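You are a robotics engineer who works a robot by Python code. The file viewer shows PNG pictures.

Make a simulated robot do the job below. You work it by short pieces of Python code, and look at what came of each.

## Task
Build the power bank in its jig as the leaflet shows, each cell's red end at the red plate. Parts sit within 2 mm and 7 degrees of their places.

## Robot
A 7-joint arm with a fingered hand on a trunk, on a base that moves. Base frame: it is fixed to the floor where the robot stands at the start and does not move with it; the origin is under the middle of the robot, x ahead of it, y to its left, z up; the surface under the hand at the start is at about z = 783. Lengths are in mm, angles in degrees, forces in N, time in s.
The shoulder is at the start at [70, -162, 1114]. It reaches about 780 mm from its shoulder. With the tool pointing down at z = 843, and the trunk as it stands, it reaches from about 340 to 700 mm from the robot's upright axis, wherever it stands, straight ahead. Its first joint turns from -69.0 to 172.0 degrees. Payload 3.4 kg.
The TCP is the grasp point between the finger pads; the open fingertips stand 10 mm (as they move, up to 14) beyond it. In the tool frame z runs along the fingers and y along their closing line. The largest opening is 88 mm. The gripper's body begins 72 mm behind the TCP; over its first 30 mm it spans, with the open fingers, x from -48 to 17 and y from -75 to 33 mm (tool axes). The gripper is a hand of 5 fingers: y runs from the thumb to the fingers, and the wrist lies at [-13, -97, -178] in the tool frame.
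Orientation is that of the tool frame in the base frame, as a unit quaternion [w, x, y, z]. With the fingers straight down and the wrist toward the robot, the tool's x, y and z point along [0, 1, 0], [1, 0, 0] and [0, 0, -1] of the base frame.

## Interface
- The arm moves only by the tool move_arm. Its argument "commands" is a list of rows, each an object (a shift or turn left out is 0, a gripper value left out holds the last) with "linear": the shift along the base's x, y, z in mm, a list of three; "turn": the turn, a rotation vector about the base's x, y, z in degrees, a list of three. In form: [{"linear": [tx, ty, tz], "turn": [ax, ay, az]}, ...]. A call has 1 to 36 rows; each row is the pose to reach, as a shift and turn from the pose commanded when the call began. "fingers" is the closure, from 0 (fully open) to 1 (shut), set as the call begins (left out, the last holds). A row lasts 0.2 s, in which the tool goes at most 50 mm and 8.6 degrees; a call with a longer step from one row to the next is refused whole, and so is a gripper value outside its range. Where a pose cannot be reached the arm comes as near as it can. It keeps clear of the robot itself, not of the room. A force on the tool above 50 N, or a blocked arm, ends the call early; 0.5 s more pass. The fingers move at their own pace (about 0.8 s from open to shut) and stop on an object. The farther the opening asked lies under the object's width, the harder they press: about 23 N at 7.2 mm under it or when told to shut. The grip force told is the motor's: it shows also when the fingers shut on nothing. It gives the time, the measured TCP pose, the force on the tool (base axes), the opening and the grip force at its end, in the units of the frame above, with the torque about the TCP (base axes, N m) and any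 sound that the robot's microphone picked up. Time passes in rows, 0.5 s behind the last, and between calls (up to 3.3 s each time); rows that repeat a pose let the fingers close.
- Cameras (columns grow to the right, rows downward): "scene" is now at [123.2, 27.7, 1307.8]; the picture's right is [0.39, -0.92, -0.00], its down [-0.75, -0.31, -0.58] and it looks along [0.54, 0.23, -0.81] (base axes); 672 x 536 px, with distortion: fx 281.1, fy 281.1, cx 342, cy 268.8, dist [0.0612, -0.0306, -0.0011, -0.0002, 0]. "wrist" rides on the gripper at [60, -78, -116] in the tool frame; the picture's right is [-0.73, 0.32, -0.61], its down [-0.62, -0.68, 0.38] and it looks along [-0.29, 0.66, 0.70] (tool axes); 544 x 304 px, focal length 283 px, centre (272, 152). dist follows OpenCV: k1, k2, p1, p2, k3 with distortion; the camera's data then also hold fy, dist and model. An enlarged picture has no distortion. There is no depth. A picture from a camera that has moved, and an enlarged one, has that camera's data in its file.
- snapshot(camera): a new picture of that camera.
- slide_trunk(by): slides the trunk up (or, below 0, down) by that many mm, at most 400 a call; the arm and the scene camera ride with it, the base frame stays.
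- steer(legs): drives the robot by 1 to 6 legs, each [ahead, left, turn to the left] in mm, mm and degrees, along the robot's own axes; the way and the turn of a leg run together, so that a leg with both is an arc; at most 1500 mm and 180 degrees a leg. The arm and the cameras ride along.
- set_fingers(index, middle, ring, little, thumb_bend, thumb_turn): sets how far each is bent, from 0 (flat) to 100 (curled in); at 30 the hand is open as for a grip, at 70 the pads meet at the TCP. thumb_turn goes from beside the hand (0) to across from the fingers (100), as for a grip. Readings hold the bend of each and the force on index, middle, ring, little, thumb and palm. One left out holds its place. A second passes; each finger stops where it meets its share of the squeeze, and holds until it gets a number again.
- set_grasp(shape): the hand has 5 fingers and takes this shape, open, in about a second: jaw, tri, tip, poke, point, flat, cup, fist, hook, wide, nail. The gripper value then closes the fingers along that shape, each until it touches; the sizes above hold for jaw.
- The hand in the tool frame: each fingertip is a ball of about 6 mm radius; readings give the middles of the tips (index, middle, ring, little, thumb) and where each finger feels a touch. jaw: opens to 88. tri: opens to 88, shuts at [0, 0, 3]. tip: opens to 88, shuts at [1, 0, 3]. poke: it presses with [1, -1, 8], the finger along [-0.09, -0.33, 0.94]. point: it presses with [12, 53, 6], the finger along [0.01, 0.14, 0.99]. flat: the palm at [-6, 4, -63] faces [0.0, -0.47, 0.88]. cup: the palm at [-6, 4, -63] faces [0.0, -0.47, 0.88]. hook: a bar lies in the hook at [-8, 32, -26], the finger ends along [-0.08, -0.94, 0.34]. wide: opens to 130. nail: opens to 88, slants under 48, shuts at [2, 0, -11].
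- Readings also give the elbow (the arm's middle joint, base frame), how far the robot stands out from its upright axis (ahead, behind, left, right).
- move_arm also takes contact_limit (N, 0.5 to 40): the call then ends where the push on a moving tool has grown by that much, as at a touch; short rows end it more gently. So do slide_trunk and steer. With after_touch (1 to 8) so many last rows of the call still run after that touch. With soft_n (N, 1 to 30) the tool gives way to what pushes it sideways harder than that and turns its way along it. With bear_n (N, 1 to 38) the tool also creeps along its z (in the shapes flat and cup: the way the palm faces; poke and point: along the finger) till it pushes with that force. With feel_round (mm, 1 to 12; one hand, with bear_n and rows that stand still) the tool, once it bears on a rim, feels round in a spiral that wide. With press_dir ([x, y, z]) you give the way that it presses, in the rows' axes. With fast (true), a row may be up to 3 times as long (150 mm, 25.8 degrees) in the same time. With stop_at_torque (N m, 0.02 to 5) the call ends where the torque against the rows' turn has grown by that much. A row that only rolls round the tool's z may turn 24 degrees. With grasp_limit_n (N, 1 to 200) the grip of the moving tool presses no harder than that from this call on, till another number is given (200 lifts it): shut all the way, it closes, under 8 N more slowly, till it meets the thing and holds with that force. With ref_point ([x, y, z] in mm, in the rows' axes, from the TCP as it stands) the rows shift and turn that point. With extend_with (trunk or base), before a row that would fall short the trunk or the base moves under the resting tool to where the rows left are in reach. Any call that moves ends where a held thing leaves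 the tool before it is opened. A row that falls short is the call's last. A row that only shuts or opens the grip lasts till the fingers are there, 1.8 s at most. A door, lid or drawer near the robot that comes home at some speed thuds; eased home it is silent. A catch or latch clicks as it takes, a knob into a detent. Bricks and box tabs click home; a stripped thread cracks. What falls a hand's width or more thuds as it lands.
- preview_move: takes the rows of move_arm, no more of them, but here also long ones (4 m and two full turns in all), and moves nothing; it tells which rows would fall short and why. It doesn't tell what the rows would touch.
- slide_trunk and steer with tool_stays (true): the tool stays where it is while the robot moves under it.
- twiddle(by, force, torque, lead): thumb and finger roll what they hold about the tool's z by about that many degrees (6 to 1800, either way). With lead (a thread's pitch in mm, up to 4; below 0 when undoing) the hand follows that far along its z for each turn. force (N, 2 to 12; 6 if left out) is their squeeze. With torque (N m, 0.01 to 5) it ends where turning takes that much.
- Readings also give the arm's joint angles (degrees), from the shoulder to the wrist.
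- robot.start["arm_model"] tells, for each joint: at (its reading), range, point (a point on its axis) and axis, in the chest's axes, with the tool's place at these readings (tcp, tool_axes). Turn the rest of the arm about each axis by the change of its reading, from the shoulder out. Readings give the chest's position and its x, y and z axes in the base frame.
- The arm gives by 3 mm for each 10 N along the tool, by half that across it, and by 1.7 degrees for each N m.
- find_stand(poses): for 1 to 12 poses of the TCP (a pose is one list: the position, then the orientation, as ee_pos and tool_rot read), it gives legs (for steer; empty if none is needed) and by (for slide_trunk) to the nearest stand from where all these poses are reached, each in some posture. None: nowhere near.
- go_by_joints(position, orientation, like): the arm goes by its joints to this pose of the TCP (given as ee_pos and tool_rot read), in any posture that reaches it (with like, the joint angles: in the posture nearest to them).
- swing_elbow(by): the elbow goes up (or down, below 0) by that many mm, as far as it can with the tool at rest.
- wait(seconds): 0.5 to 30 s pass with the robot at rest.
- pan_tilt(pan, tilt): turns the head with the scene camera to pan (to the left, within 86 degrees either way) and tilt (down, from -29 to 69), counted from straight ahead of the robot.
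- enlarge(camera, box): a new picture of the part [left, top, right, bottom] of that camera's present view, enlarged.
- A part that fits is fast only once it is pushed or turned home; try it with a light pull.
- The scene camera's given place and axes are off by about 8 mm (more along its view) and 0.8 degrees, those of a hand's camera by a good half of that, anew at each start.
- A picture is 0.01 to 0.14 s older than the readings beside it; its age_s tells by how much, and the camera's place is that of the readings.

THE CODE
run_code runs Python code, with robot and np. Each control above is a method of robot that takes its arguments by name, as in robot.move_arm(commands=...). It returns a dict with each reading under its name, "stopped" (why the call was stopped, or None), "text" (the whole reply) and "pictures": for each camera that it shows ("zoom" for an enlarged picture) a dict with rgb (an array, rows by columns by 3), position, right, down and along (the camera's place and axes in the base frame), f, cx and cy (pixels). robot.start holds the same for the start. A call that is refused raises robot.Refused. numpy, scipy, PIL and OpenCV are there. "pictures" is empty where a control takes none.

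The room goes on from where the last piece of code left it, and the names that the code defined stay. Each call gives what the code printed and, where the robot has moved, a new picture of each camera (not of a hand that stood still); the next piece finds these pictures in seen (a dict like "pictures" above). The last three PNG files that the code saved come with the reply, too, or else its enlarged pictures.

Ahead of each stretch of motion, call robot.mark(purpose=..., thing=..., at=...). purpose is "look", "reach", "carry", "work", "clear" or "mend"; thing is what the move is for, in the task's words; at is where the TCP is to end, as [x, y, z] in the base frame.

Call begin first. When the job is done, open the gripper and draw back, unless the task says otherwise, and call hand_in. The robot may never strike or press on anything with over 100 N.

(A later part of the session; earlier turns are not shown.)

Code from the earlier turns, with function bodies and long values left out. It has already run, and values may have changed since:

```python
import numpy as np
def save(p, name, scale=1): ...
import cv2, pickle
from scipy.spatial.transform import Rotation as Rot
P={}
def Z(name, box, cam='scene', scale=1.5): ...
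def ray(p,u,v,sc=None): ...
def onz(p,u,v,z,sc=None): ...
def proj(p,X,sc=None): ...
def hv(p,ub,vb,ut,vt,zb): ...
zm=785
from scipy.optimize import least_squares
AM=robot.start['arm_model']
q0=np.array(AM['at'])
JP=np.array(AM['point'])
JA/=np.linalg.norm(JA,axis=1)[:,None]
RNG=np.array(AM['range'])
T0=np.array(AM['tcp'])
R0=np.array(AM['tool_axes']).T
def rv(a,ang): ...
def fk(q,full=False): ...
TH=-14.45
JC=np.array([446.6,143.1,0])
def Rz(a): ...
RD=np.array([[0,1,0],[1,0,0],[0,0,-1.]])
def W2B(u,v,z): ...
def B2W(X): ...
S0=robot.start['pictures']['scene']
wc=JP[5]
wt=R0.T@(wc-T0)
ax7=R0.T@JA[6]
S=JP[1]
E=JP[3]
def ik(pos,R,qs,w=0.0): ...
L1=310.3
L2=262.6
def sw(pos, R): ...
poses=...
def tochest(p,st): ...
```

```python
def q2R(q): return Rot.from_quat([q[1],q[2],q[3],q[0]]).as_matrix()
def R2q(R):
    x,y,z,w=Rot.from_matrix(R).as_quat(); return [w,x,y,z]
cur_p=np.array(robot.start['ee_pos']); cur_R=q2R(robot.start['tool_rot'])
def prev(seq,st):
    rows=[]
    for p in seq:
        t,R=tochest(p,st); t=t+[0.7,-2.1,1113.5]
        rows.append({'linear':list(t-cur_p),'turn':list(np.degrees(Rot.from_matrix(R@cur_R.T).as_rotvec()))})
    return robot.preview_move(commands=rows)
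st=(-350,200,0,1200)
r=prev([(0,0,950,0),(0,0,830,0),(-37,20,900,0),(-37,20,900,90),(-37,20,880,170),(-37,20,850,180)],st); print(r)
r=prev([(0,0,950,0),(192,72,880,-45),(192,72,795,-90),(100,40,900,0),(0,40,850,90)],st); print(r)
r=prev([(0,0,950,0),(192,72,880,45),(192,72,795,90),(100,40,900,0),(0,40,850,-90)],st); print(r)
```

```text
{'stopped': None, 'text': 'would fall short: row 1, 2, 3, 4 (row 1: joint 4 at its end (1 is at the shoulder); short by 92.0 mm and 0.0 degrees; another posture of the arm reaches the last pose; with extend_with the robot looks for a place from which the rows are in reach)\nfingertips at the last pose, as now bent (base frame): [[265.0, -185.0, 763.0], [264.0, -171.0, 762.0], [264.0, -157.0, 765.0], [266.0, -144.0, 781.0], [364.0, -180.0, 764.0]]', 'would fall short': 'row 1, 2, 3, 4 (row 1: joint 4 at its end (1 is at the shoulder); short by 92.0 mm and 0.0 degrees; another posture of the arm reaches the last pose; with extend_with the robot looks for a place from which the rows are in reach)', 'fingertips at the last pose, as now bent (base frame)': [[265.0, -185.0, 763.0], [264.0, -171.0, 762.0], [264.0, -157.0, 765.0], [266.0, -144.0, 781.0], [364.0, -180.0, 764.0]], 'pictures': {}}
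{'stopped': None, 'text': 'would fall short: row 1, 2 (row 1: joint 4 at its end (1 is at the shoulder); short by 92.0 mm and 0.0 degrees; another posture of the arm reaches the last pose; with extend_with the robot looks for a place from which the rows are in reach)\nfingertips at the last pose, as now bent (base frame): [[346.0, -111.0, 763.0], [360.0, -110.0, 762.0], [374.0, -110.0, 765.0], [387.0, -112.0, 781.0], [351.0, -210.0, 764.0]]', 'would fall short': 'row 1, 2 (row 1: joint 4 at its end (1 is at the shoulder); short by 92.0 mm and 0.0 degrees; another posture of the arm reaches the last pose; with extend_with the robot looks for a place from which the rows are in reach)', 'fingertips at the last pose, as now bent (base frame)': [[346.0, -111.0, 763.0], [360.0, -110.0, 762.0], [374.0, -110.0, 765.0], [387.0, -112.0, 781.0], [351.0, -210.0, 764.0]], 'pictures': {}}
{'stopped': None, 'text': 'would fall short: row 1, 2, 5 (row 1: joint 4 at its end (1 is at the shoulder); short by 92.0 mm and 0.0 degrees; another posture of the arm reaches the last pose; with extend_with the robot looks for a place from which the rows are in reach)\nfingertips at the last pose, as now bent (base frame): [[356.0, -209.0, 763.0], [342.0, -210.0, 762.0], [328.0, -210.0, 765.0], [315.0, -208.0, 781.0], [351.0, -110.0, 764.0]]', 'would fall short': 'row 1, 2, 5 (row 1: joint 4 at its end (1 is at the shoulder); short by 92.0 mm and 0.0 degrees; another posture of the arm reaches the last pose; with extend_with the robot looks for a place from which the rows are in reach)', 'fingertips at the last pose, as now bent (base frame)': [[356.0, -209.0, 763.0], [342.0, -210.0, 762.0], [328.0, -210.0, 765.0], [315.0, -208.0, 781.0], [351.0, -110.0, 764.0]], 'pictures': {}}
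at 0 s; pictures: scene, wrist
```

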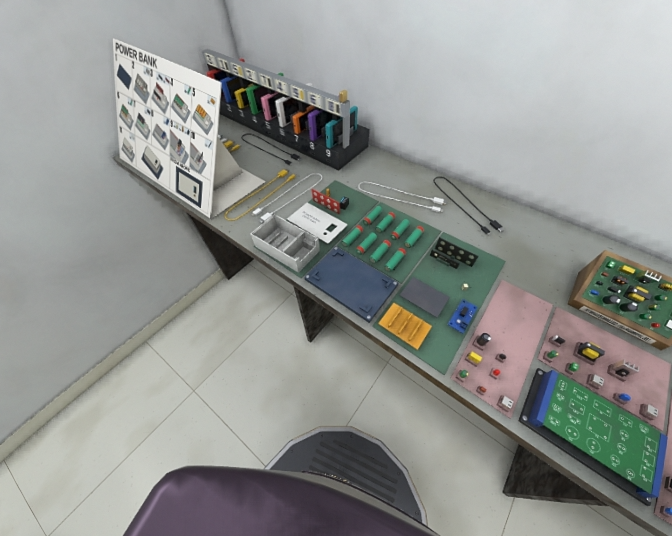

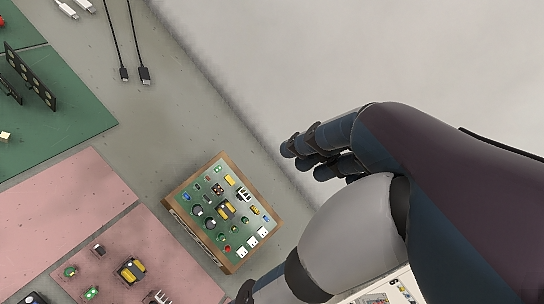

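```python
import time
from scipy.optimize import minimize
def jac(q):
    R=np.eye(3); t=np.zeros(3); ps=[];ax=[]
    for i in range(7):
        ps.append(R@JP[i]+t); ax.append(R@JA[i])
        Ri=rv(JA[i],np.radians(q[i]-q0[i])); ti=JP[i]-Ri@JP[i]
        t=R@ti+t; R=R@Ri
    p=R@T0+t; ps=np.array(ps);ax=np.array(ax)
    J=np.vstack([np.cross(ax,p-ps).T,200*ax.T])*np.pi/180
    return p,R@R0,J,ps
def rotvec(M):
    return cv2.Rodrigues(M)[0].ravel()
RN=RNG.copy(); RN[3,0]=20
def ik2(pos,R,q,n=60):
    q=q.copy()
    for it in range(n):
        p,Rq,J,ps=jac(q)
        e=np.r_[pos-p,200*rotvec(R@Rq.T)]
        ne=np.linalg.norm(e)
        if ne>80: e*=80/ne
        Ji=J.T@np.linalg.inv(J@J.T+0.05*np.eye(6))
        g=np.exp(-(q-RN[:,0])/12).clip(0,5)-np.exp(-(RN[:,1]-q)/12).clip(0,5)
        dq=Ji@e+((np.eye(7)-np.linalg.pinv(J)@J)@g*10 if it<n-6 else 0)
        q=q+dq*min(1,15/max(1e-9,np.abs(dq).max()))
    p,Rq,J,ps=jac(q)
    return q,np.linalg.norm(np.r_[pos-p,200*rotvec(R@Rq.T)]),min((q-RN[:,0]).min(),(RN[:,1]-q).min()),ps[3]
poses2={'case':(-17,177,825,0),'jig':(0,0,830,0),'jigH':(-37,20,910,0),'btn':(192,220,800,0),'blk0':(197,-151,820,0),'blkP180':(-37,20,850,175),'blkP180H':(-37,20,890,175),
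'cellFL+':(192,72,795,90),'cellFL-':(192,72,795,-90),'cellFR+':(192,-50,795,90),'cell3-':(192,-8,795,-90),'cell2-':(103,32,795,-90),'in+':(0,50,850,90),'in-':(0,20,850,-90),'or+':(-60,-153,795,90),'pcb':(64,-229,795,0),'port':(0,-64,850,90)}
def test(st,verbose=False):
    out={}
    qb,_,_,_=ik2(*tochest((80,0,860,0),st),q0)
    for k,p in poses2.items():
        q=qb
        if abs(p[3])>100: q=ik2(*tochest((*p[:3],p[3]/2),st),q,20)[0]
        q,e,m,el=ik2(*tochest(p,st),q,40)
        out[k]=m if e<2 else -99
        if verbose: print(k,q.round(),round(e,1),round(m),el.round())
    return out
t0=time.time()
print(list(poses2))
for u0 in [-360,-400]:
  for v0 in [80,160,240]:
    for h in [0,14.45]:
      for zc in [1150,1220]:
        o=test((u0,v0,h,zc)); print((u0,v0,h,zc),np.array(list(o.values())).round().astype(int))
print(time.time()-t0)
```

```text
['case', 'jig', 'jigH', 'btn', 'blk0', 'blkP180', 'blkP180H', 'cellFL+', 'cellFL-', 'cellFR+', 'cell3-', 'cell2-', 'in+', 'in-', 'or+', 'pcb', 'port']
(-360, 80, 0, 1150) [  5  -1 -10  16  32  17  16  22  -6  25   0   3  -4 -10  26  28  16]
(-360, 80, 0, 1220) [  1  -1  -5  13  33  19  18  19 -99  18   1   3   0 -19  25  33   5]
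(-360, 80, 14.45, 1150) [  2  -8 -19  18  34  15  13  19   0  25   2  -7  13 -17  23  24  17]
(-360, 80, 14.45, 1220) [ -2  -6 -15  20  36  20  17  22   1  26   4  -6   6 -30  29  35  15]
(-360, 160, 0, 1150) [  2   1 -15  20  36  12   9  23   0  20   3   2 -10 -18  29  35  30]
(-360, 160, 0, 1220) [ -2  10  -7  22  36  14  13  21   1  -6   5   3  -7 -19  29  36  24]
(-360, 160, 14.45, 1150) [ -5  -5 -22  16  40   8   5  33   2  21   3  -5  15 -25  34  36  26]
(-360, 160, 14.45, 1220) [ -8   7 -12  19  40  14  10  24   4  25   6  -4 -19 -25  46  37  34]
(-360, 240, 0, 1150) [ -3   5 -11  21  39   5   2  19   3  -7   5   3  28 -11  21  38  22]
(-360, 240, 0, 1220) [ -6  16  -4  24  35  10   7  12   5 -99   7   4  15 -11  28  16  26]
(-360, 240, 14.45, 1150) [-12   1 -15  18  44  -2  -7  25   3   8   3  -1  22 -14  31  46  25]
(-360, 240, 14.45, 1220) [-11  12  -7  21  34  -3   7  26   6 -99   8   1  30 -14  31 -27  41]
(-400, 80, 0, 1150) [  8   5  -2  13  34  12  11   9 -99   7  -3   2  -3  -7  26  33  17]
(-400, 80, 0, 1220) [  5   5   1   5  35  14  13 -99 -99 -99 -99   1  -1 -12  24  34  12]
(-400, 80, 14.45, 1150) [  5  -1 -12  21  35  12  10  24  -3  26   1   2 -15 -16  29  31  26]
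(-400, 80, 14.45, 1220) [  2   2  -7  25  36  17  15  19 -99  13   3   4  -6 -21  29  37  22]
(-400, 160, 0, 1150) [  6   9  -6  24  36   9   6  11  -4 -99   2   4   3  -9  26  35  32]
(-400, 160, 0, 1220) [  2  15   1  25  35  11  10 -99 -99 -99  -8   4   2 -11  28  34  24]
(-400, 160, 14.45, 1150) [  0   2 -14  21  40   7   4  25   1  12   3   3  24 -16  30  38  31]
(-400, 160, 14.45, 1220) [ -3  13  -6  24  37  11   9  18   3 -99   6   4  -3 -17  41  40  32]
(-400, 240, 0, 1150) [  3  12  -4  25  40   3   1  -8   2 -99   5   4  34  -3  18  37  21]
(-400, 240, 0, 1220) [  1  22   3  30  29   8   5 -99  -8 -99   6   5  18  -5  25   9  26]
(-400, 240, 14.45, 1150) [ -5   8  -9  22  43  -1  -5  17   3 -99   5   1  30  -7  20  43  21]
(-400, 240, 14.45, 1220) [ -3  18  -2  27  39   6   2   3   6 -99   8   4  38  -8  26  46  25]
8.494511604309082
at 0 s; pictures: none, as the robot has not moved
```

```python
print(RNG.T)
for st in [(-400,160,0,1150),(-430,160,0,1150),(-400,220,0,1200)]:
    print(st); test(st,True)
```

```text
[[ -66.  -23. -147.    2. -164.  -81. -172.]
 [ 170.  147.  147.  144.  164.   81.  172.]]
(-400, 160, 0, 1150)
case [ 100.    4. -136.  127.   38.  -75.  141.] 0.0 6 [ 378. -163.   33.]
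jig [  82.   58. -118.  135.   22.  -70.   98.] 0.0 9 [ 251. -408.  -39.]
jigH [ 108.   53. -131.  150.   34.  -77.  109.] 0.0 -6 [ 270. -392.   45.]
btn [  79.    5. -110.   69.   46.  -57.   86.] 0.0 24 [ 373. -159.  -67.]
blk0 [  83.   53. -111.   76.   65.  -31.   43.] 0.0 36 [ 274. -390.  -36.]
blkP180 [ 101.   33. -132.  100.  -50.   72.   51.] 0.0 9 [ 339. -309.   34.]
blkP180H [ 107.   34. -132.  103.  133.  -75. -129.] 0.0 6 [ 332. -314.   62.]
cellFL+ [  79.   15. -120.   31.  -24.   61.   84.] 0.0 11 [ 366. -216.  -73.]
cellFL- [  81.   -8. -134.   30.   94.  -85.  132.] 0.0 -4 [366. -98. -68.]
cellFR+ [  73.   17. -119.    5.  -21.   81.   68.] 8.1 -15 [ 355. -224. -103.]
cell3- [  86.    6. -135.   46.   91.  -79.  135.] 0.0 2 [ 377. -170.  -43.]
cell2- [  95.    8. -140.   80.   92.  -77.  161.] 0.0 4 [ 379. -182.    7.]
in+ [ 109.   44. -144.  112.  -41.   21.  108.] 0.0 3 [ 297. -363.   55.]
in- [ 110.   11. -144.  114.   93.  -74.  181.] 0.0 -9 [ 365. -202.   86.]
or+ [  85.   80. -121.   98.  -50.   50.   81.] 0.0 26 [ 147. -459.  -21.]
pcb [  77.   78. -112.   97.   50.  -25.   48.] 0.0 35 [ 157. -455.  -30.]
port [  90.   69. -115.  104.  124.  -49.  -76.] 0.0 32 [ 205. -438.  -11.]
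(-430, 160, 0, 1150)
case [  98.    9. -133.  122.   38.  -73.  133.] 0.0 8 [ 378. -185.   24.]
jig [  83.   56. -116.  129.   25.  -66.   95.] 0.0 15 [ 260. -401.  -36.]
jigH [ 106.   53. -127.  144.   37.  -73.  104.] 0.0 0 [ 270. -392.   42.]
btn [  77.    2. -107.   57.   49.  -54.   77.] 0.0 25 [ 370. -141.  -76.]
blk0 [  82.   47. -110.   65.   75.  -30.   32.] 0.0 37 [ 296. -367.  -42.]
blkP180 [ 101.   29. -134.   92.  -46.   75.   45.] 0.0 6 [ 348. -291.   35.]
blkP180H [ 107.   30. -133.   95.  136.  -78. -134.] 0.0 3 [ 341. -297.   61.]
cellFL+ [  74.    4. -124.    5.  -16.   73.   78.] 16.3 -15 [ 362. -159. -102.]
cellFL- [  72.  -15. -117.    3.   76.  -85.  116.] 16.2 -17 [ 344.  -55. -100.]
cellFR+ [  79.   20. -134.   19.   -7.   71.   69.] 30.1 -1 [ 357. -248.  -78.]
cell3- [  73.   -4. -106.   12.   65.  -83.  114.] 1.5 -8 [ 361. -112.  -96.]
cell2- [  93.    6. -139.   70.   93.  -78.  153.] 0.0 3 [ 380. -172.   -6.]
in+ [ 105.   43. -138.  105.  -39.   27.  106.] 0.0 9 [ 304. -358.   42.]
in- [ 109.   11. -143.  107.   94.  -75.  175.] 0.0 -3 [ 366. -203.   80.]
or+ [  85.   75. -121.   92.  -46.   51.   79.] 0.0 26 [ 174. -450.  -23.]
pcb [  78.   73. -112.   90.   57.  -24.   42.] 0.0 35 [ 182. -446.  -33.]
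port [  87.   64. -111.   96.  126.  -52.  -78.] 0.0 29 [ 227. -426.  -17.]
(-400, 220, 0, 1200)
case [  83.   24. -131.  126.   21.  -80.  126.] 0.0 1 [ 356. -265.  -55.]
jig [  64.   68. -106.  126.   14.  -57.   88.] 0.0 18 [ 193. -436.  -67.]
jigH [  78.   73. -110.  144.   23.  -70.   88.] 0.0 0 [ 180. -447.  -32.]
btn [  71.   13. -105.   69.   37.  -53.   83.] 0.0 28 [ 357. -204. -108.]
blk0 [  75.   51. -110.   58.   88.  -21.   16.] 0.0 37 [ 276. -382.  -66.]
blkP180 [  94.   40. -133.   95.  -58.   73.   43.] 0.0 8 [ 322. -340.   -2.]
blkP180H [ 100.   41. -134.   99.  125.  -76. -136.] 0.0 5 [ 315. -347.   26.]
cellFL+ [  72.   16. -122.   20.  -19.   65.   72.] 12.8 0 [ 353. -223. -109.]
cellFL- [  73.   -1. -124.   26.   80.  -80.  128.] 0.0 1 [ 359. -129. -107.]
cellFR+ [  74.   28. -131.   23.   -9.   67.   61.] 35.3 3 [ 337. -284.  -96.]
cell3- [  75.   11. -124.   37.   78.  -76.  128.] 0.0 5 [ 363. -196.  -93.]
cell2- [  86.   17. -136.   77.   80.  -76.  158.] 0.0 5 [ 369. -229.  -39.]
in+ [  93.   56. -132.  104.  -50.   31.  102.] 0.0 15 [ 261. -403.   -7.]
in- [  98.   27. -140.  113.   76.  -82.  179.] 0.0 -7 [ 355. -281.   19.]
or+ [  73.   75. -119.   79.  -37.   54.   60.] 0.0 27 [ 166. -451.  -43.]
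pcb [  78.   72. -125.   77.   79.   -7.   21.] 0.0 22 [ 183. -445.  -41.]
port [  87.   68. -122.   90.  -45.   49.   83.] 0.0 25 [ 205. -438.  -22.]
at 0 s; pictures: none, as the robot has not moved
```

```python
p=Z('boxA',[250,210,298,250],scale=2)
p=Z('boxB',[280,228,320,274],scale=2)
p=Z('pcbA',[444,296,482,336],scale=2)
```

```text
at 0 s; pictures: boxA.png, boxB.png, pcbA.png
```

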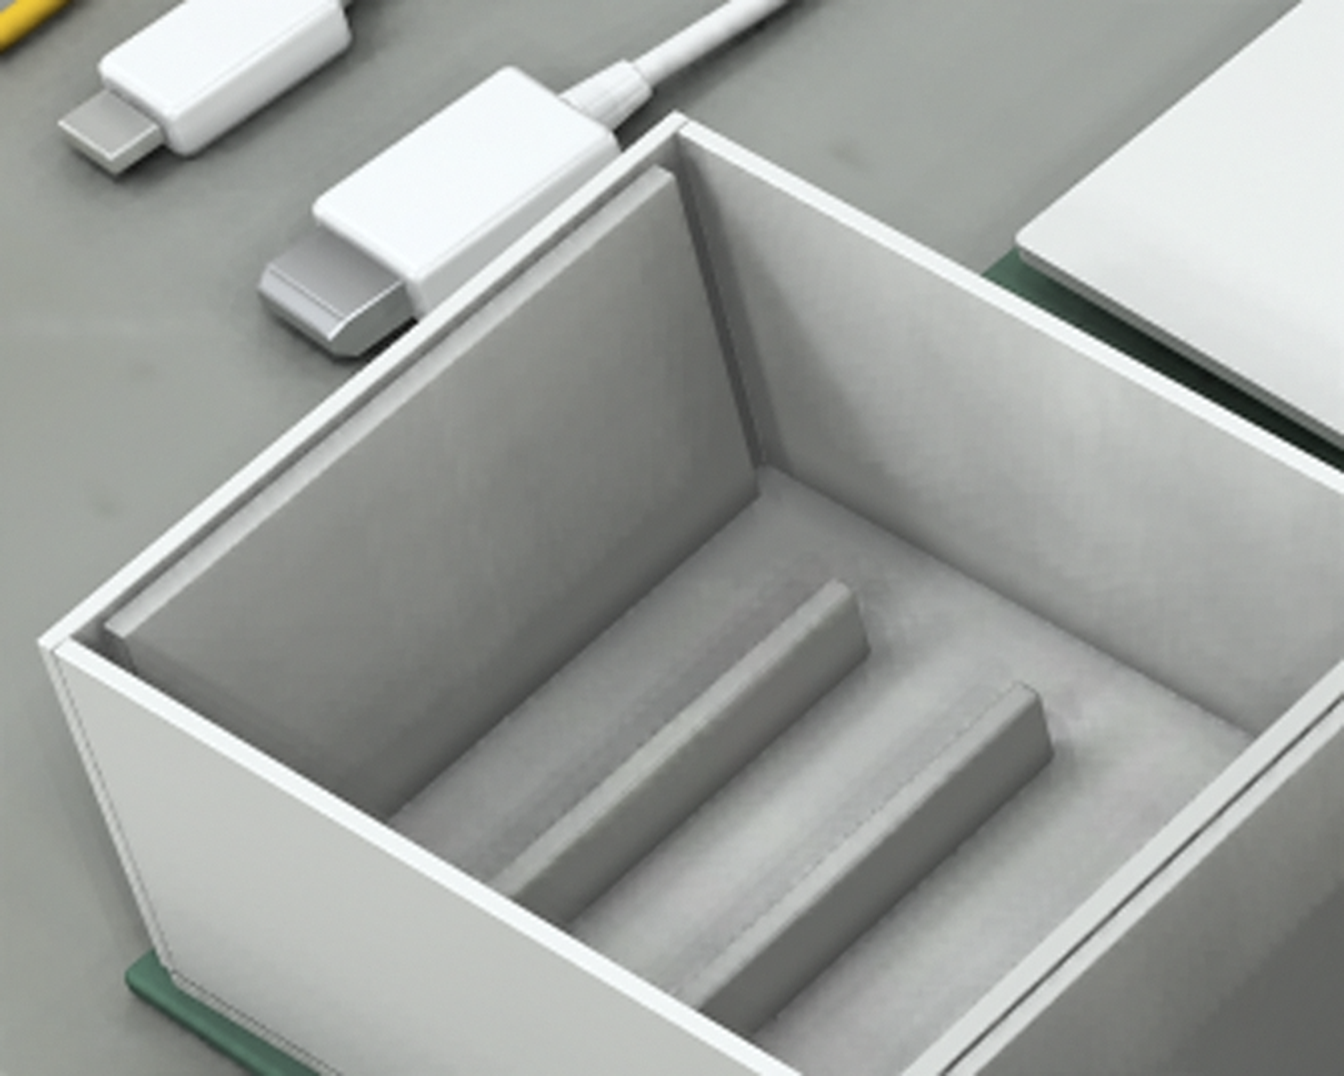

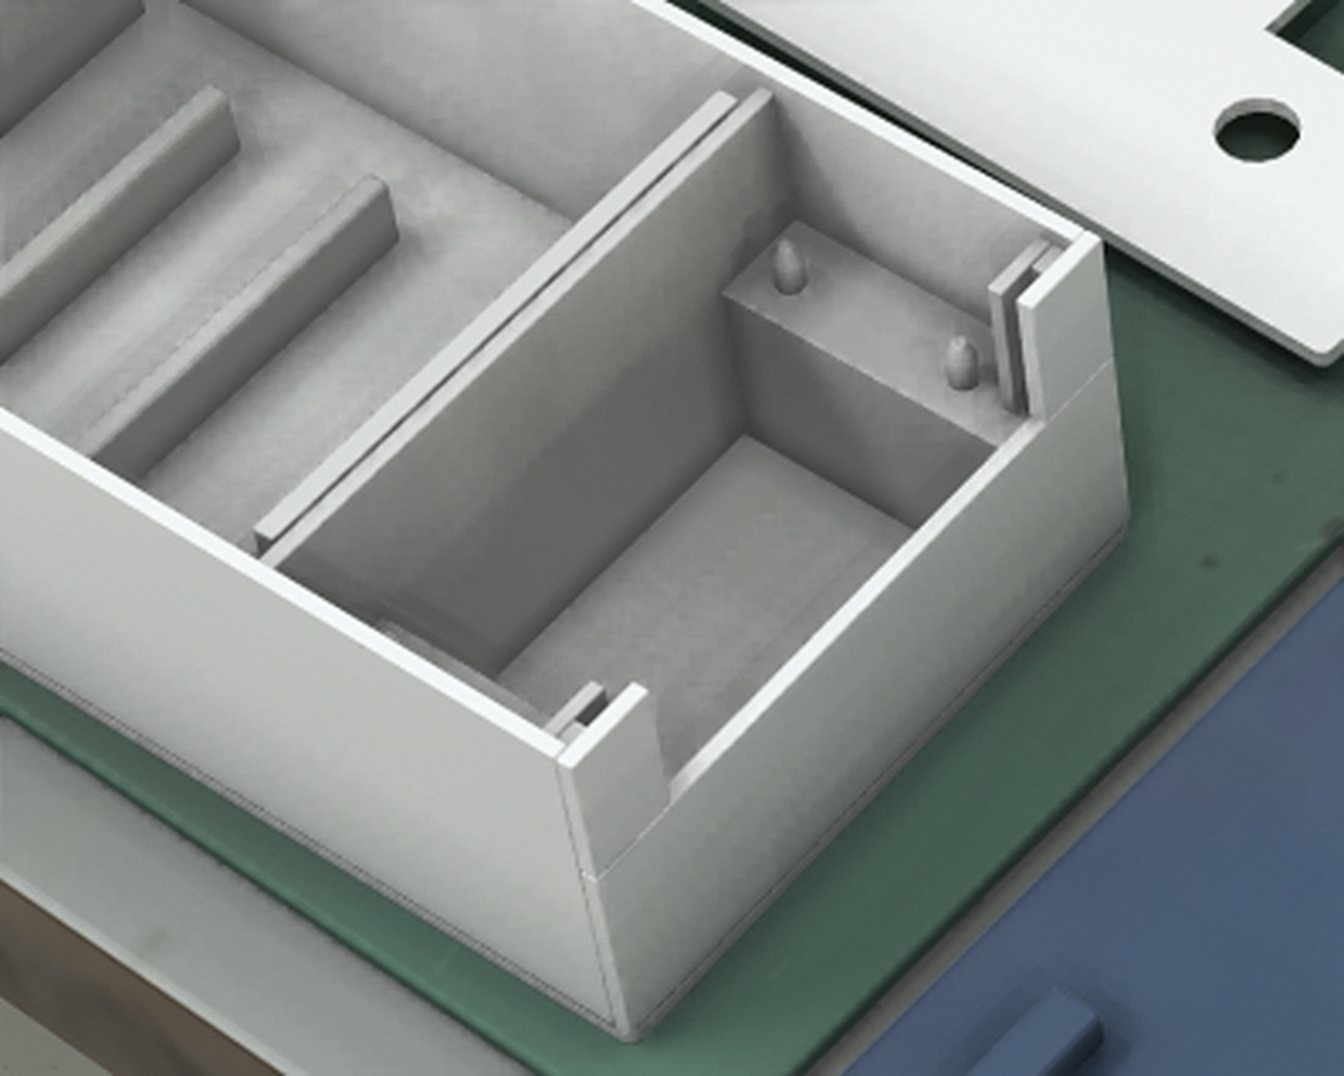

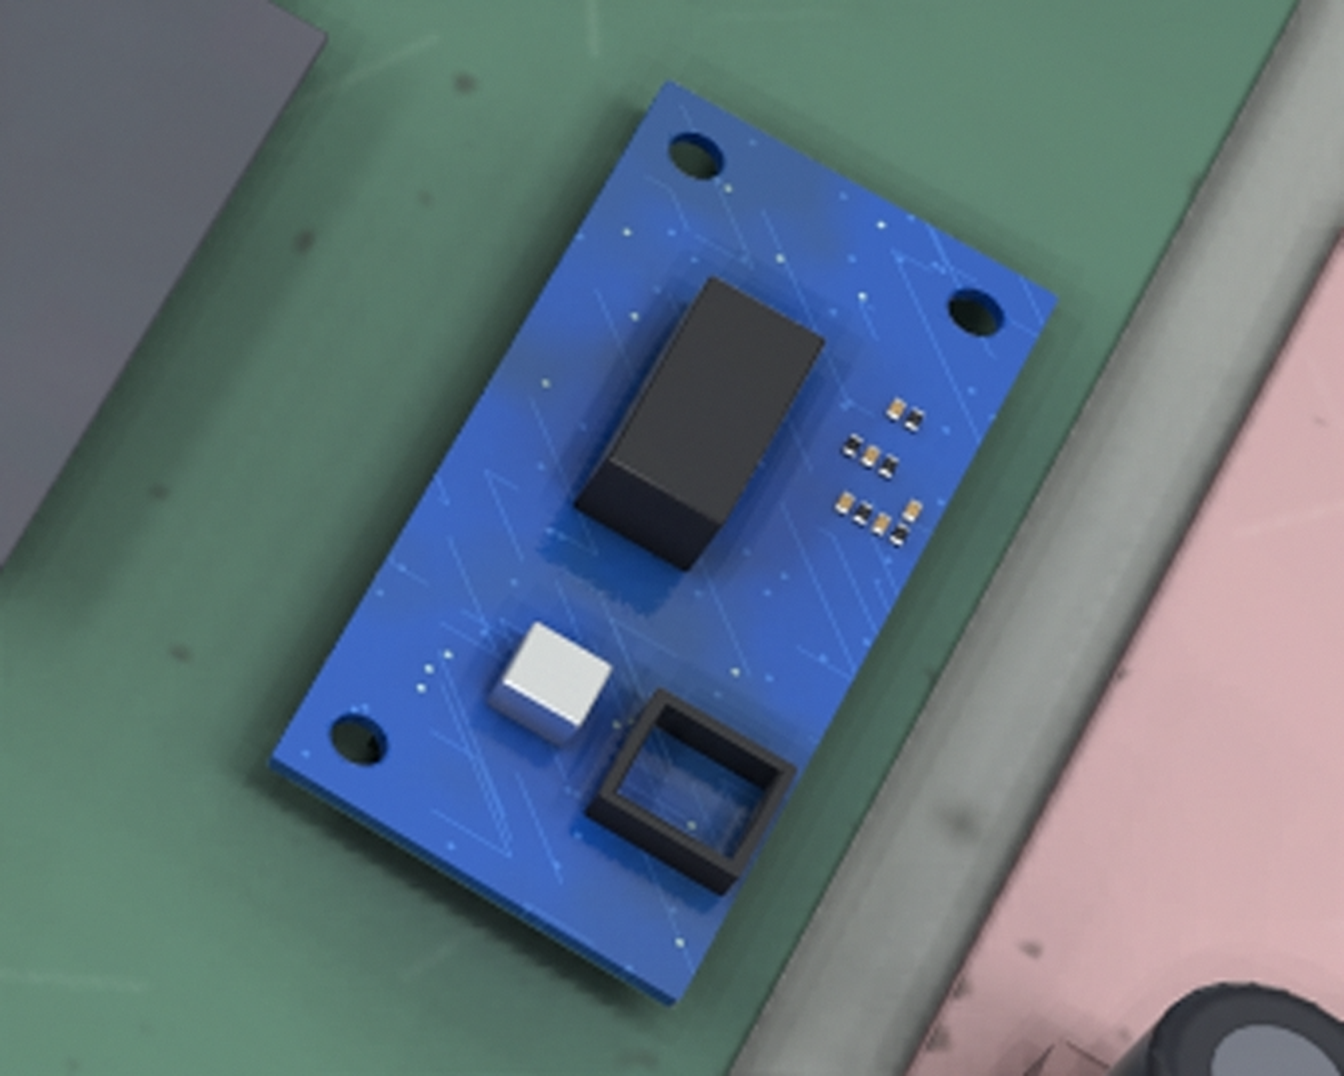

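```python
c4=np.array([B2W(onz(P['box0'],*uv,830)) for uv in [(107,310),(360,99),(834,355),(584,592)]]); print(c4)
cc=c4.mean(0); d=(c4[0]+c4[1]-c4[2]-c4[3]); ang=np.degrees(np.arctan2(-d[0],d[1])); print(cc,ang)
def L(X): return Rz(-ang)@(B2W(X)-[cc[0],cc[1],785])
A=P['boxA'];B=P['boxB']
print('rim', L(onz(A,38,640,830)),L(onz(A,677,110,830)),L(onz(A,683,136,830)),L(onz(B,1104,237,830)),L(onz(B,572,771,830)))
print('inner wall far end', [L(x) for x in hv(A,757,492,675,177,787)], L(onz(A,657,165,827)), L(onz(A,106,628,827)),L(onz(A,122,639,827)))
print('floor corner',L(onz(A,766,462,787)))
print('rib1',[L(x) for x in hv(A,870,650,852,589,787)], L(onz(A,836,578,795)))
print('rib2',[L(x) for x in hv(A,1054,752,1038,692,787)], L(onz(A,1020,681,795)))
for z in [827,828]:
  print('inner wall 2',z,L(onz(B,720,91,z)),L(onz(B,738,100,z)),L(onz(B,253,528,z)),L(onz(B,272,540,z)),'div',L(onz(B,760,87,z)),L(onz(B,775,95,z)))
print('ledge',[L(x) for x in hv(B,748,435,721,294,787)])
for z in [807,808]: print('pins',L(onz(B,791,283,z)),L(onz(B,963,377,z)),L(onz(B,798,220,z)))
print('pin',[L(x) for x in hv(B,791,283,786,243,807.5)])
print('cut',L(onz(B,1030,310,830)),L(onz(B,649,691,830)),L(onz(B,634,682,830)),[L(x) for x in hv(B,1043,424,1030,310,812)])
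print('guide',L(onz(B,988,286,828)),L(onz(B,1001,293,828)),L(onz(B,592,681,828)),L(onz(B,606,688,828)),L(onz(B,577,723,828)),L(onz(B,1037,269,828)))
p=Z('w0a',[0,20,130,130],cam='wrist'); p=Z('w0b',[0,110,150,230],cam='wrist'); p=Z('w0c',[60,0,190,100],cam='wrist')
for k in ['w0a','w0b','w0c']: P[k]['tcp']=(np.array(robot.start['ee_pos']),q2R(robot.start['tool_rot']))
```

```text
[[-58.5 243.1 830. ]
 [ 19.9 246.2 830. ]
 [ 25.2 111.1 830. ]
 [-53.  110.2 830. ]]
[-16.6 177.7 830. ] 2.2969987767383304
rim [-39.5  67.3  45. ] [39.5 67.  45. ] [37.4 64.3 45. ] [ 39.2 -68.5  45. ] [-40.2 -68.5  45. ]
inner wall far end [array([34.6, 63.7,  2. ]), array([34.8, 63.6, 42.4])] [35.3 66.3 42. ] [-33.6  66.2  42. ] [-33.7  64.2  42. ]
floor corner [38.  65.7  2. ]
rib1 [array([25.6, 41.3,  2. ]), array([25.4, 41.4, 10.3])] [25.8 43.8 10. ]
rib2 [array([25.8, 18.9,  2. ]), array([25.6, 19. , 10.2])] [25.8 21.4 10. ]
inner wall 2 827 [ 34.8 -23.4  42. ] [ 34.9 -25.7  42. ] [-33.8 -23.2  42. ] [-33.9 -25.6  42. ] div [ 37.5 -26.4  42. ] [ 37.5 -28.3  42. ]
inner wall 2 828 [ 34.1 -24.1  43. ] [ 34.2 -26.4  43. ] [-34.3 -23.9  43. ] [-34.4 -26.3  43. ] div [ 36.8 -27.   43. ] [ 36.8 -29.   43. ]
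ledge [array([ 25.4, -28.9,   2. ]), array([ 25.3, -28.7,  23.9])]
pins [ 31.7 -32.3  22. ] [ 31.8 -54.4  22. ] [ 38.7 -27.5  22. ]
pins [ 31. -33.  23.] [ 31.1 -55.   23. ] [ 38.1 -28.1  23. ]
pin [array([ 31.3, -32.6,  22.5]), array([ 31.4, -32.7,  28.5])]
cut [ 27.7 -68.4  45. ] [-29.  -68.3  45. ] [-29.  -66.5  45. ] [array([ 28.3, -67.7,  27. ]), array([ 28.4, -67.7,  43.9])]
guide [ 29.1 -61.9  43. ] [ 29.1 -63.5  43. ] [-30.1 -62.   43. ] [-30.  -63.6  43. ] [-34.6 -64.1  43. ] [ 33.5 -64.5  43. ]
at 0 s; pictures: w0a.png, w0b.png, w0c.png
```

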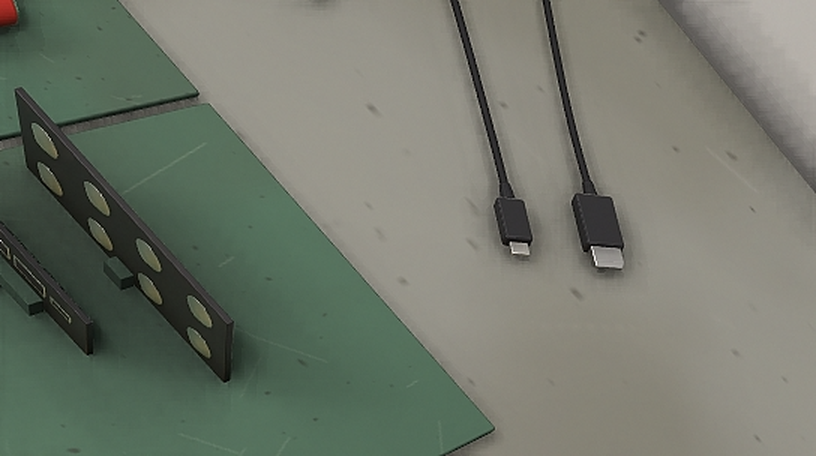

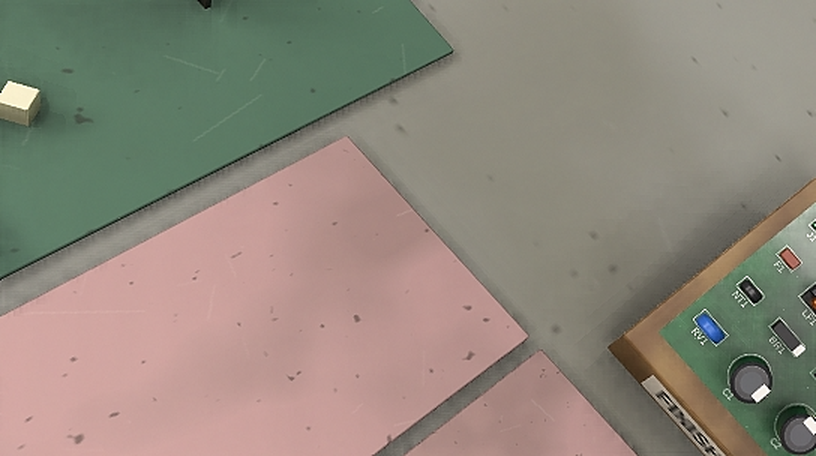

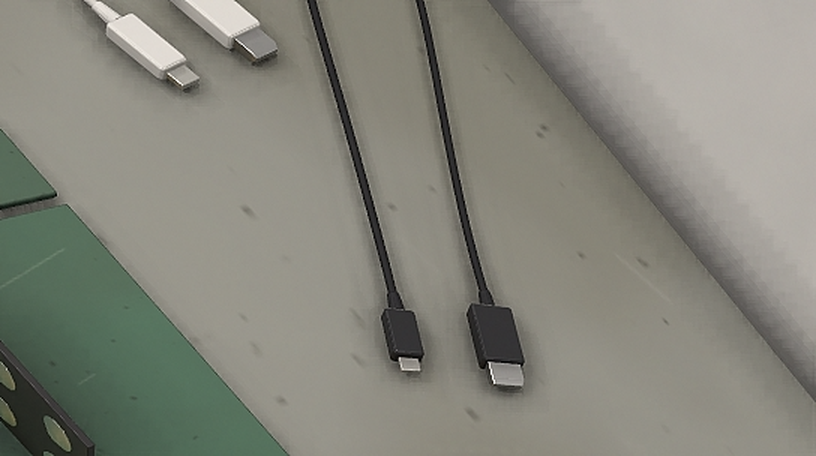

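```python
def TR(psi,roll=0,pitch=0):
    # tool rotation in work frame: yaw psi, roll about tool y (closing line), pitch about tool x
    return Rz(psi)@RD@Rot.from_euler('y',roll,degrees=True).as_matrix()@Rot.from_euler('x',pitch,degrees=True).as_matrix()
def tochest(p,st):
    u0,v0,h,zc=st
    return Rz(-h)@(np.array(p[:3])-[u0,v0,zc]), Rz(-h)@TR(*p[3:])
print(TR(0,15)@wt, TR(-90,15)@wt, TR(90,15)@wt, TR(0,0,10)@wt,TR(0,0,-10)@wt)
poses2={'case':(-17,170,825,0,10),'caseH':(-17,150,870,0,10),'jig':(0,0,830,0),'jigH':(-10,20,890,0),'btn':(192,220,800,0),'blk0':(197,-151,820,0),'blkP180':(-37,20,855,180),'blkP180H':(-37,20,885,180),
'cellFL-':(185,72,797,-90,8,6),'cellFR+':(185,-50,797,90,-8),'cell3-':(192,-8,797,-90,8,6),'cell2-':(103,32,797,-90,8,6),'in+':(0,54,850,90),'or+':(-60,-153,795,90),'pcb':(64,-229,795,0),'port':(0,-64,850,90)}
print(list(poses2))
for u0 in [-380,-410]:
  for v0 in [140,190,240]:
    for h in [-12,0,12]:
      for zc in [1130,1200]:
        o=test((u0,v0,h,zc)); a=np.array(list(o.values())); print((u0,v0,h,zc),a.round().astype(int),round(a.min()))
```

```text
[-96.9 -58.2 168.5] [-58.2  96.9 168.5] [ 58.2 -96.9 168.5] [-64.5 -12.6 191.9] [-126.3  -12.6  158.3]
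['case', 'caseH', 'jig', 'jigH', 'btn', 'blk0', 'blkP180', 'blkP180H', 'cellFL-', 'cellFR+', 'cell3-', 'cell2-', 'in+', 'or+', 'pcb', 'port']
(-380, 140, -12, 1130) [ 9 11 10  3 11 34  8  7  2 22  6  3  1 25 32 19] 1
(-380, 140, -12, 1200) [  5   7  11   8   7  35  10   9   2 -99   7   4   1  25  32  18] -99
(-380, 140, 0, 1130) [ 4  3  3 -5 21 35  9  7  6 25  7 -4 -6 27 34 21] -6
(-380, 140, 0, 1200) [ 1  2  8  2 24 35 12 11  6 25  8 -3 -5 28 35 22] -5
(-380, 140, 12, 1130) [ -2  -4  -3 -11  19  37   7   5   6  30   6  -9  18  33  35  27] -11
(-380, 140, 12, 1200) [ -5  -4   7  -4  21  38  11  10   7  26   8  -8 -15  25  37  31] -15
(-380, 190, -12, 1130) [ 8  6 10  3 19 36  6  3  5 10  8  5  6 25 34 27] 3
(-380, 190, -12, 1200) [  6   7  17   9  17  36   8   8   5 -99   8   6   5  26  29  22] -99
(-380, 190, 0, 1130) [ 3 -2  3 -5 22 37  6  4  7 25  8 -1 26 24 36 26] -5
(-380, 190, 0, 1200) [ 1  1 13  2 24 36 10  8  8 14 10  0  1 28 33 25] 0
(-380, 190, 12, 1130) [ -4  -9  -2 -10  19  41   3   0   6  23   6  -5  20  26  42  25] -10
(-380, 190, 12, 1200) [-3 -4  8 -3 21 38  8  6  7 28  9 -4 27 38 38 36] -4
(-380, 240, -12, 1130) [  9   3  12   4  25  39   3   1   7 -99   9   7  33  16  36  19] -99
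(-380, 240, -12, 1200) [ 10  10  21  10  25  29   6   5   7 -99  10   7  13  23   0  24] -99
(-380, 240, 0, 1130) [ 1 -4  6 -2 22 40  2  0  8 11  9  3 30 17 38 19] -4
(-380, 240, 0, 1200) [  6   4  16   4  25  37   6   5   9 -99  11   4  15  26   1  28] -99
(-380, 240, 12, 1130) [ -5 -11   3  -7  20  43  -2  -5   6  16   7   0  25  18  45  19] -11
(-380, 240, 12, 1200) [ 5 -2 12  0 23 38  4  2  8 15 10  1 32 28 34 30] -2
(-410, 140, -12, 1130) [ 12  15  14  10   6  36   5   3  -1 -99   4   7   6  25  33  19] -99
(-410, 140, -12, 1200) [  9  10  15  11  -4  34   7   6 -99 -99 -99   6   6  24  32  19] -99
(-410, 140, 0, 1130) [ 8  9  9  2 24 36  7  4  4 23  7  2  2 25 35 32] 2
(-410, 140, 0, 1200) [ 5  6 12  7 21 36  9  8  5 -8  8  3  0 27 34 22] -8
(-410, 140, 12, 1130) [ 2  1  2 -5 22 38  6  3  6 24  7 -4 25 30 36 30] -5
(-410, 140, 12, 1200) [ 0  1 11  2 25 37 10  8  7 23  9 -3 -7 23 38 31] -7
(-410, 190, -12, 1130) [ 12  12  16   9  16  38   2   0   3 -99   7   8  36  24  35  23] -99
(-410, 190, -12, 1200) [ 10  11  21  15  11  25   5   5 -99 -99  -8   7  11  26  30  23] -99
(-410, 190, 0, 1130) [ 7  4  9  2 25 38  3  2  6 10  8  5 34 23 36 25] 2
(-410, 190, 0, 1200) [  6   6  18   8  29  37   7   6   7 -99  10   6   9  28  31  25] -99
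(-410, 190, 12, 1130) [ 2 -3  4 -4 22 40  2 -1  6 17  7  0 27 24 40 23] -4
(-410, 190, 12, 1200) [ 3  2 13  2 26 37  7  5  8  9 10  1 32 17 36 34] 1
(-410, 240, -12, 1130) [ 13  10  19  11  24  27   0  -2   6 -99   8   8  30  13  37  17] -99
(-410, 240, -12, 1200) [ 14  14  27  16  21   8   4   3  -1 -99  -4   8  16  20   2  24] -99
(-410, 240, 0, 1130) [  7   2  12   4  26  41   1  -1   8 -99   9   6  32  16  38  18] -99
(-410, 240, 0, 1200) [ 11  10  21  10  30  29   4   3   9 -99  11   7  18  23   2  25] -99
(-410, 240, 12, 1130) [ 1 -5  8 -1 23 43 -2 -5  7  8  8  2 31 17 41 17] -5
(-410, 240, 12, 1200) [  9   4  17   5  27  38   4   1   9 -99  11   4  38  10  16  27] -99
at 0 s; pictures: none, as the robot has not moved
```

```python
tgt=W2B(-400,180,0)[:2]; th=TH-6
a=Rz(-th/2)[:2,:2]@tgt/np.sinc(np.radians(th/2)/np.pi)
print(tgt,a,th)
endp=np.r_[tgt,0]+Rz(th)@cur_p
robot.mark(purpose='reach',thing='power bank case',at=[float(x) for x in endp])
r=robot.steer(legs=[[float(a[0]),float(a[1]),th]]); print(r['text'])
robot.mark(purpose='look',thing='jig and parts',at=[float(x) for x in r['ee_pos']])
r=robot.pan_tilt(pan=-15,tilt=57); print(r['text'])
LAST=r
```

```text
[104.2 417.2] [ 28.6 431.4] -20.45
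time: 2.7
ee_pos: [425.9, -36.0, 1103.5]
tool_rot: [-0.001, 0.823, 0.568, 0.001]
wrist_force: [-0.3, 0.1, -0.1]
ft_torque: [0.03, 0.02, -0.05]
finger_gap: 87.8
gripper_force: 0.0
shape: jaw
bend: [30.0, 30.0, 30.0, 30.0, 30.0, 97.0]
finger forces: [0.1, 0.0, 0.0, 0.0, 0.0, 0.0]
fingertips: [[5.1, 49.0, 1.7], [-9.7, 49.3, 2.7], [-22.3, 49.5, -0.1], [-35.8, 47.7, -16.7], [0.8, -49.5, 1.7]]
joint angles: [131.8, 73.5, -103.9, 111.9, 87.8, -80.8, 38.5]
elbow: [95.4, -66.2, 1182.6]
trunk travel left (down, up): [-600.0, 340.0]
robot x, y, heading: [106.4, 407.3, -20.7]
stands out: [522.0, 261.0, 261.0, 521.0]
chest position: [104.0, 405.8, 1113.7]
chest axes: [[0.935, -0.3547, -0.0004], [0.3547, 0.935, 0.0033], [-0.0008, -0.0033, 1.0]]
head pan, tilt: [22.8, 54.3]
time: 4.2
ee_pos: [426.2, -32.5, 1104.0]
tool_rot: [0.0, 0.823, 0.568, 0.0]
wrist_force: [0.3, -0.9, 0.3]
ft_torque: [0.03, -0.01, 0.0]
finger_gap: 87.8
gripper_force: 0.0
shape: jaw
bend: [30.0, 30.0, 30.0, 30.0, 30.0, 97.0]
finger forces: [0.1, 0.1, 0.0, 0.0, 0.1, 0.0]
fingertips: [[5.1, 49.0, 1.7], [-9.7, 49.3, 2.7], [-22.3, 49.5, -0.1], [-35.8, 47.7, -16.7], [0.8, -49.5, 1.7]]
joint angles: [131.8, 73.3, -103.9, 112.0, 87.8, -80.9, 38.7]
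elbow: [95.4, -66.2, 1182.6]
trunk travel left (down, up): [-600.0, 340.0]
robot x, y, heading: [106.4, 407.4, -20.7]
stands out: [522.0, 261.0, 261.0, 519.0]
chest position: [105.0, 408.4, 1114.2]
chest axes: [[0.935, -0.3546, -0.0003], [0.3546, 0.935, 0.0022], [-0.0005, -0.0022, 1.0]]
head pan, tilt: [-15.1, 57.1]
at 4 s; pictures: scene, wrist
```

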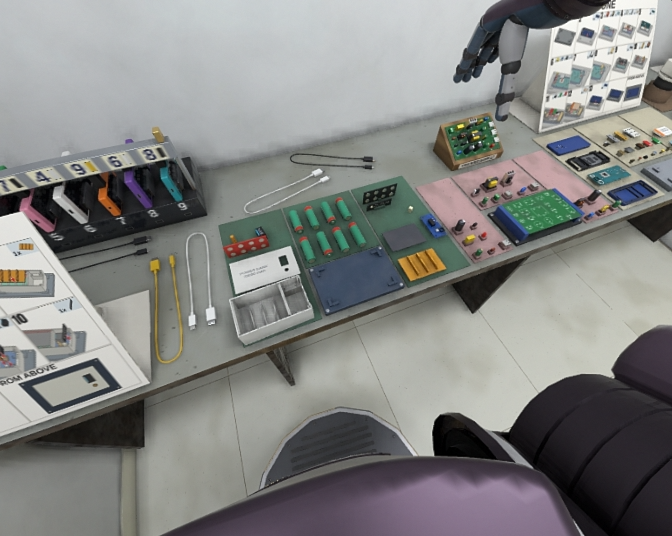

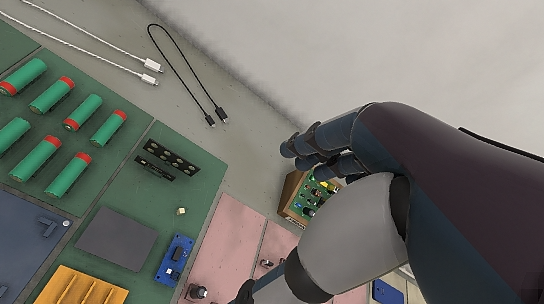

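```python
_Z=Z
POSE={'id':1}
for k in P: P[k]['cam']='wrist' if k.startswith('w') else 'scene'; P[k]['pid']=0
def Z(name, box, cam='scene', scale=1.5):
    p=_Z(name,box,cam,scale); p['cam']=cam; p['pid']=POSE['id']; p['tcp']=(np.array(LAST['ee_pos']),q2R(LAST['tool_rot'])); return p
p=Z('box1',[222,268,322,352]); print({k:v for k,v in p.items() if k!='rgb'})
p=Z('lid1',[212,208,312,298])
p=Z('jig1',[300,238,410,322])
```

```text
{'position': array([ 212.3,  345.4, 1303.9]), 'right': array([-0.6, -0.8, -0. ]), 'down': array([-0.7,  0.5, -0.5]), 'along': array([ 0.4, -0.3, -0.8]), 'f': 1807.0, 'cx': 781.5, 'cy': 4.9, 'age_s': 0.047, 'scale': 1.5, 'cam': 'scene', 'pid': 1, 'tcp': (array([ 426.2,  -32.5, 1104. ]), array([[ 0.4,  0.9,  0. ],
       [ 0.9, -0.4,  0. ],
       [ 0. ,  0. , -1. ]]))}
at 4 s; pictures: box1.png, lid1.png, jig1.png
```

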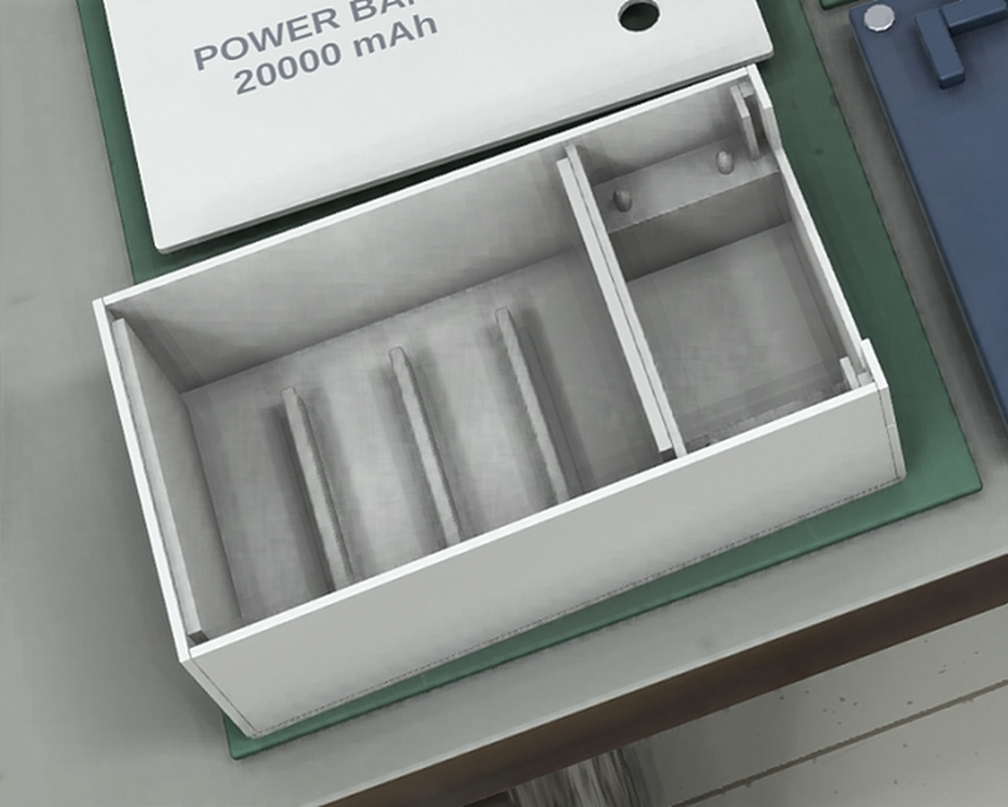

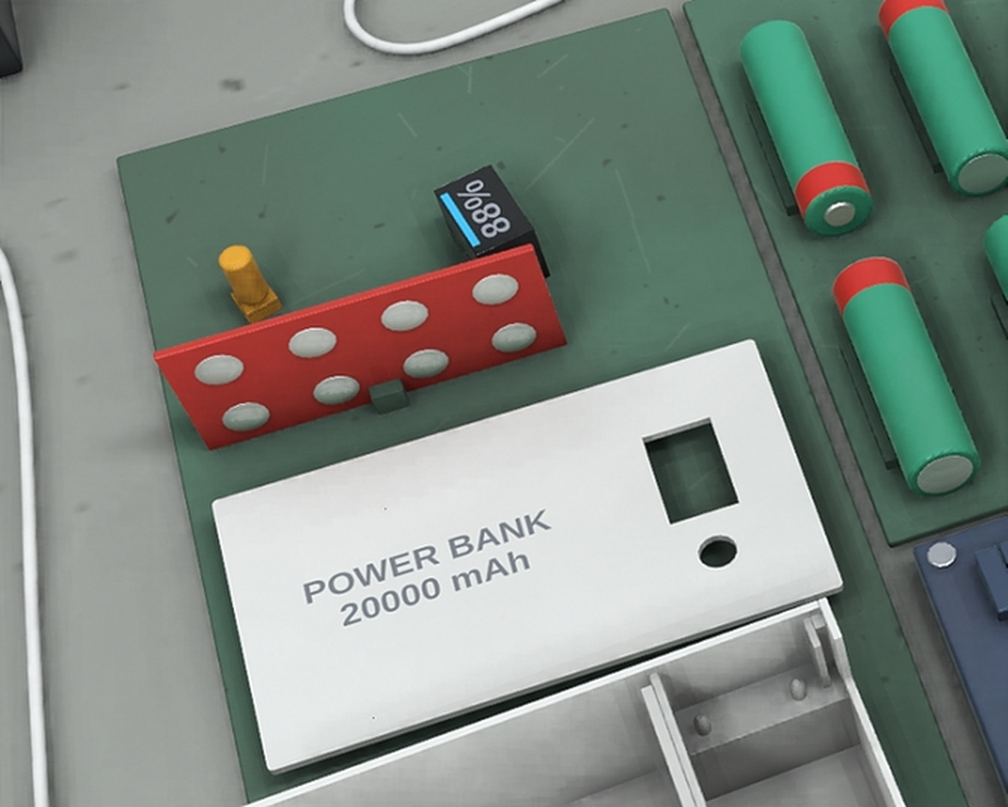

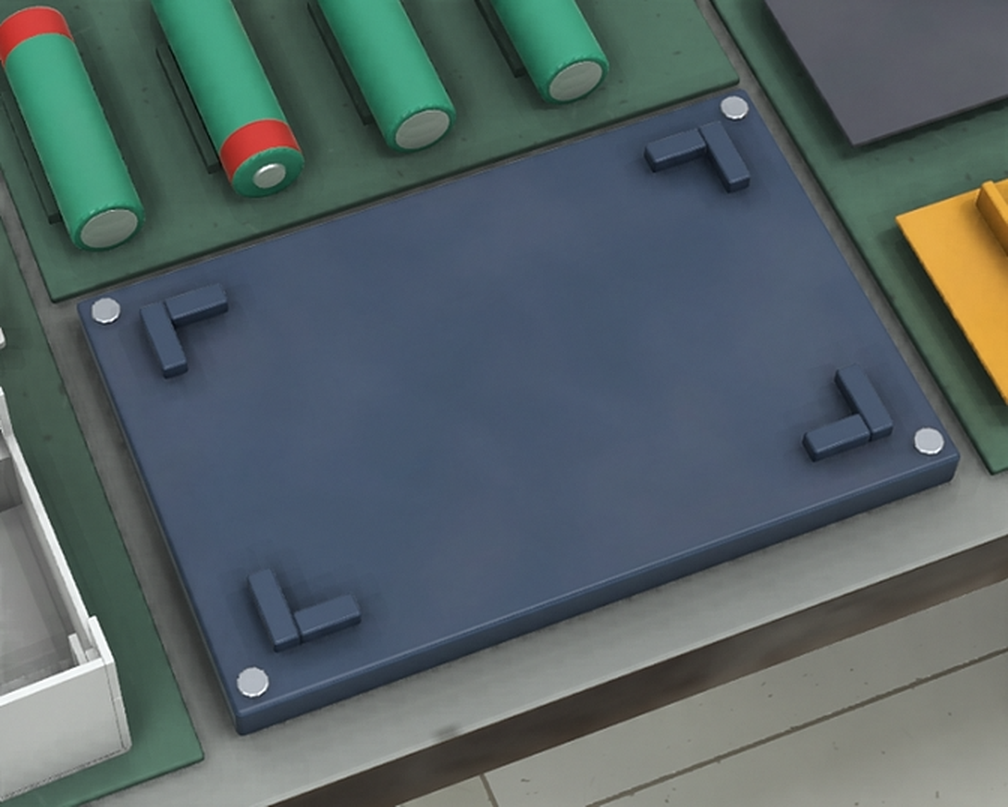

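```python
p=Z('cells1',[280,188,380,268])
p=Z('right2',[348,172,428,236])
p=Z('right3',[378,205,472,288])
```

```text
at 4 s; pictures: cells1.png, right2.png, right3.png
```

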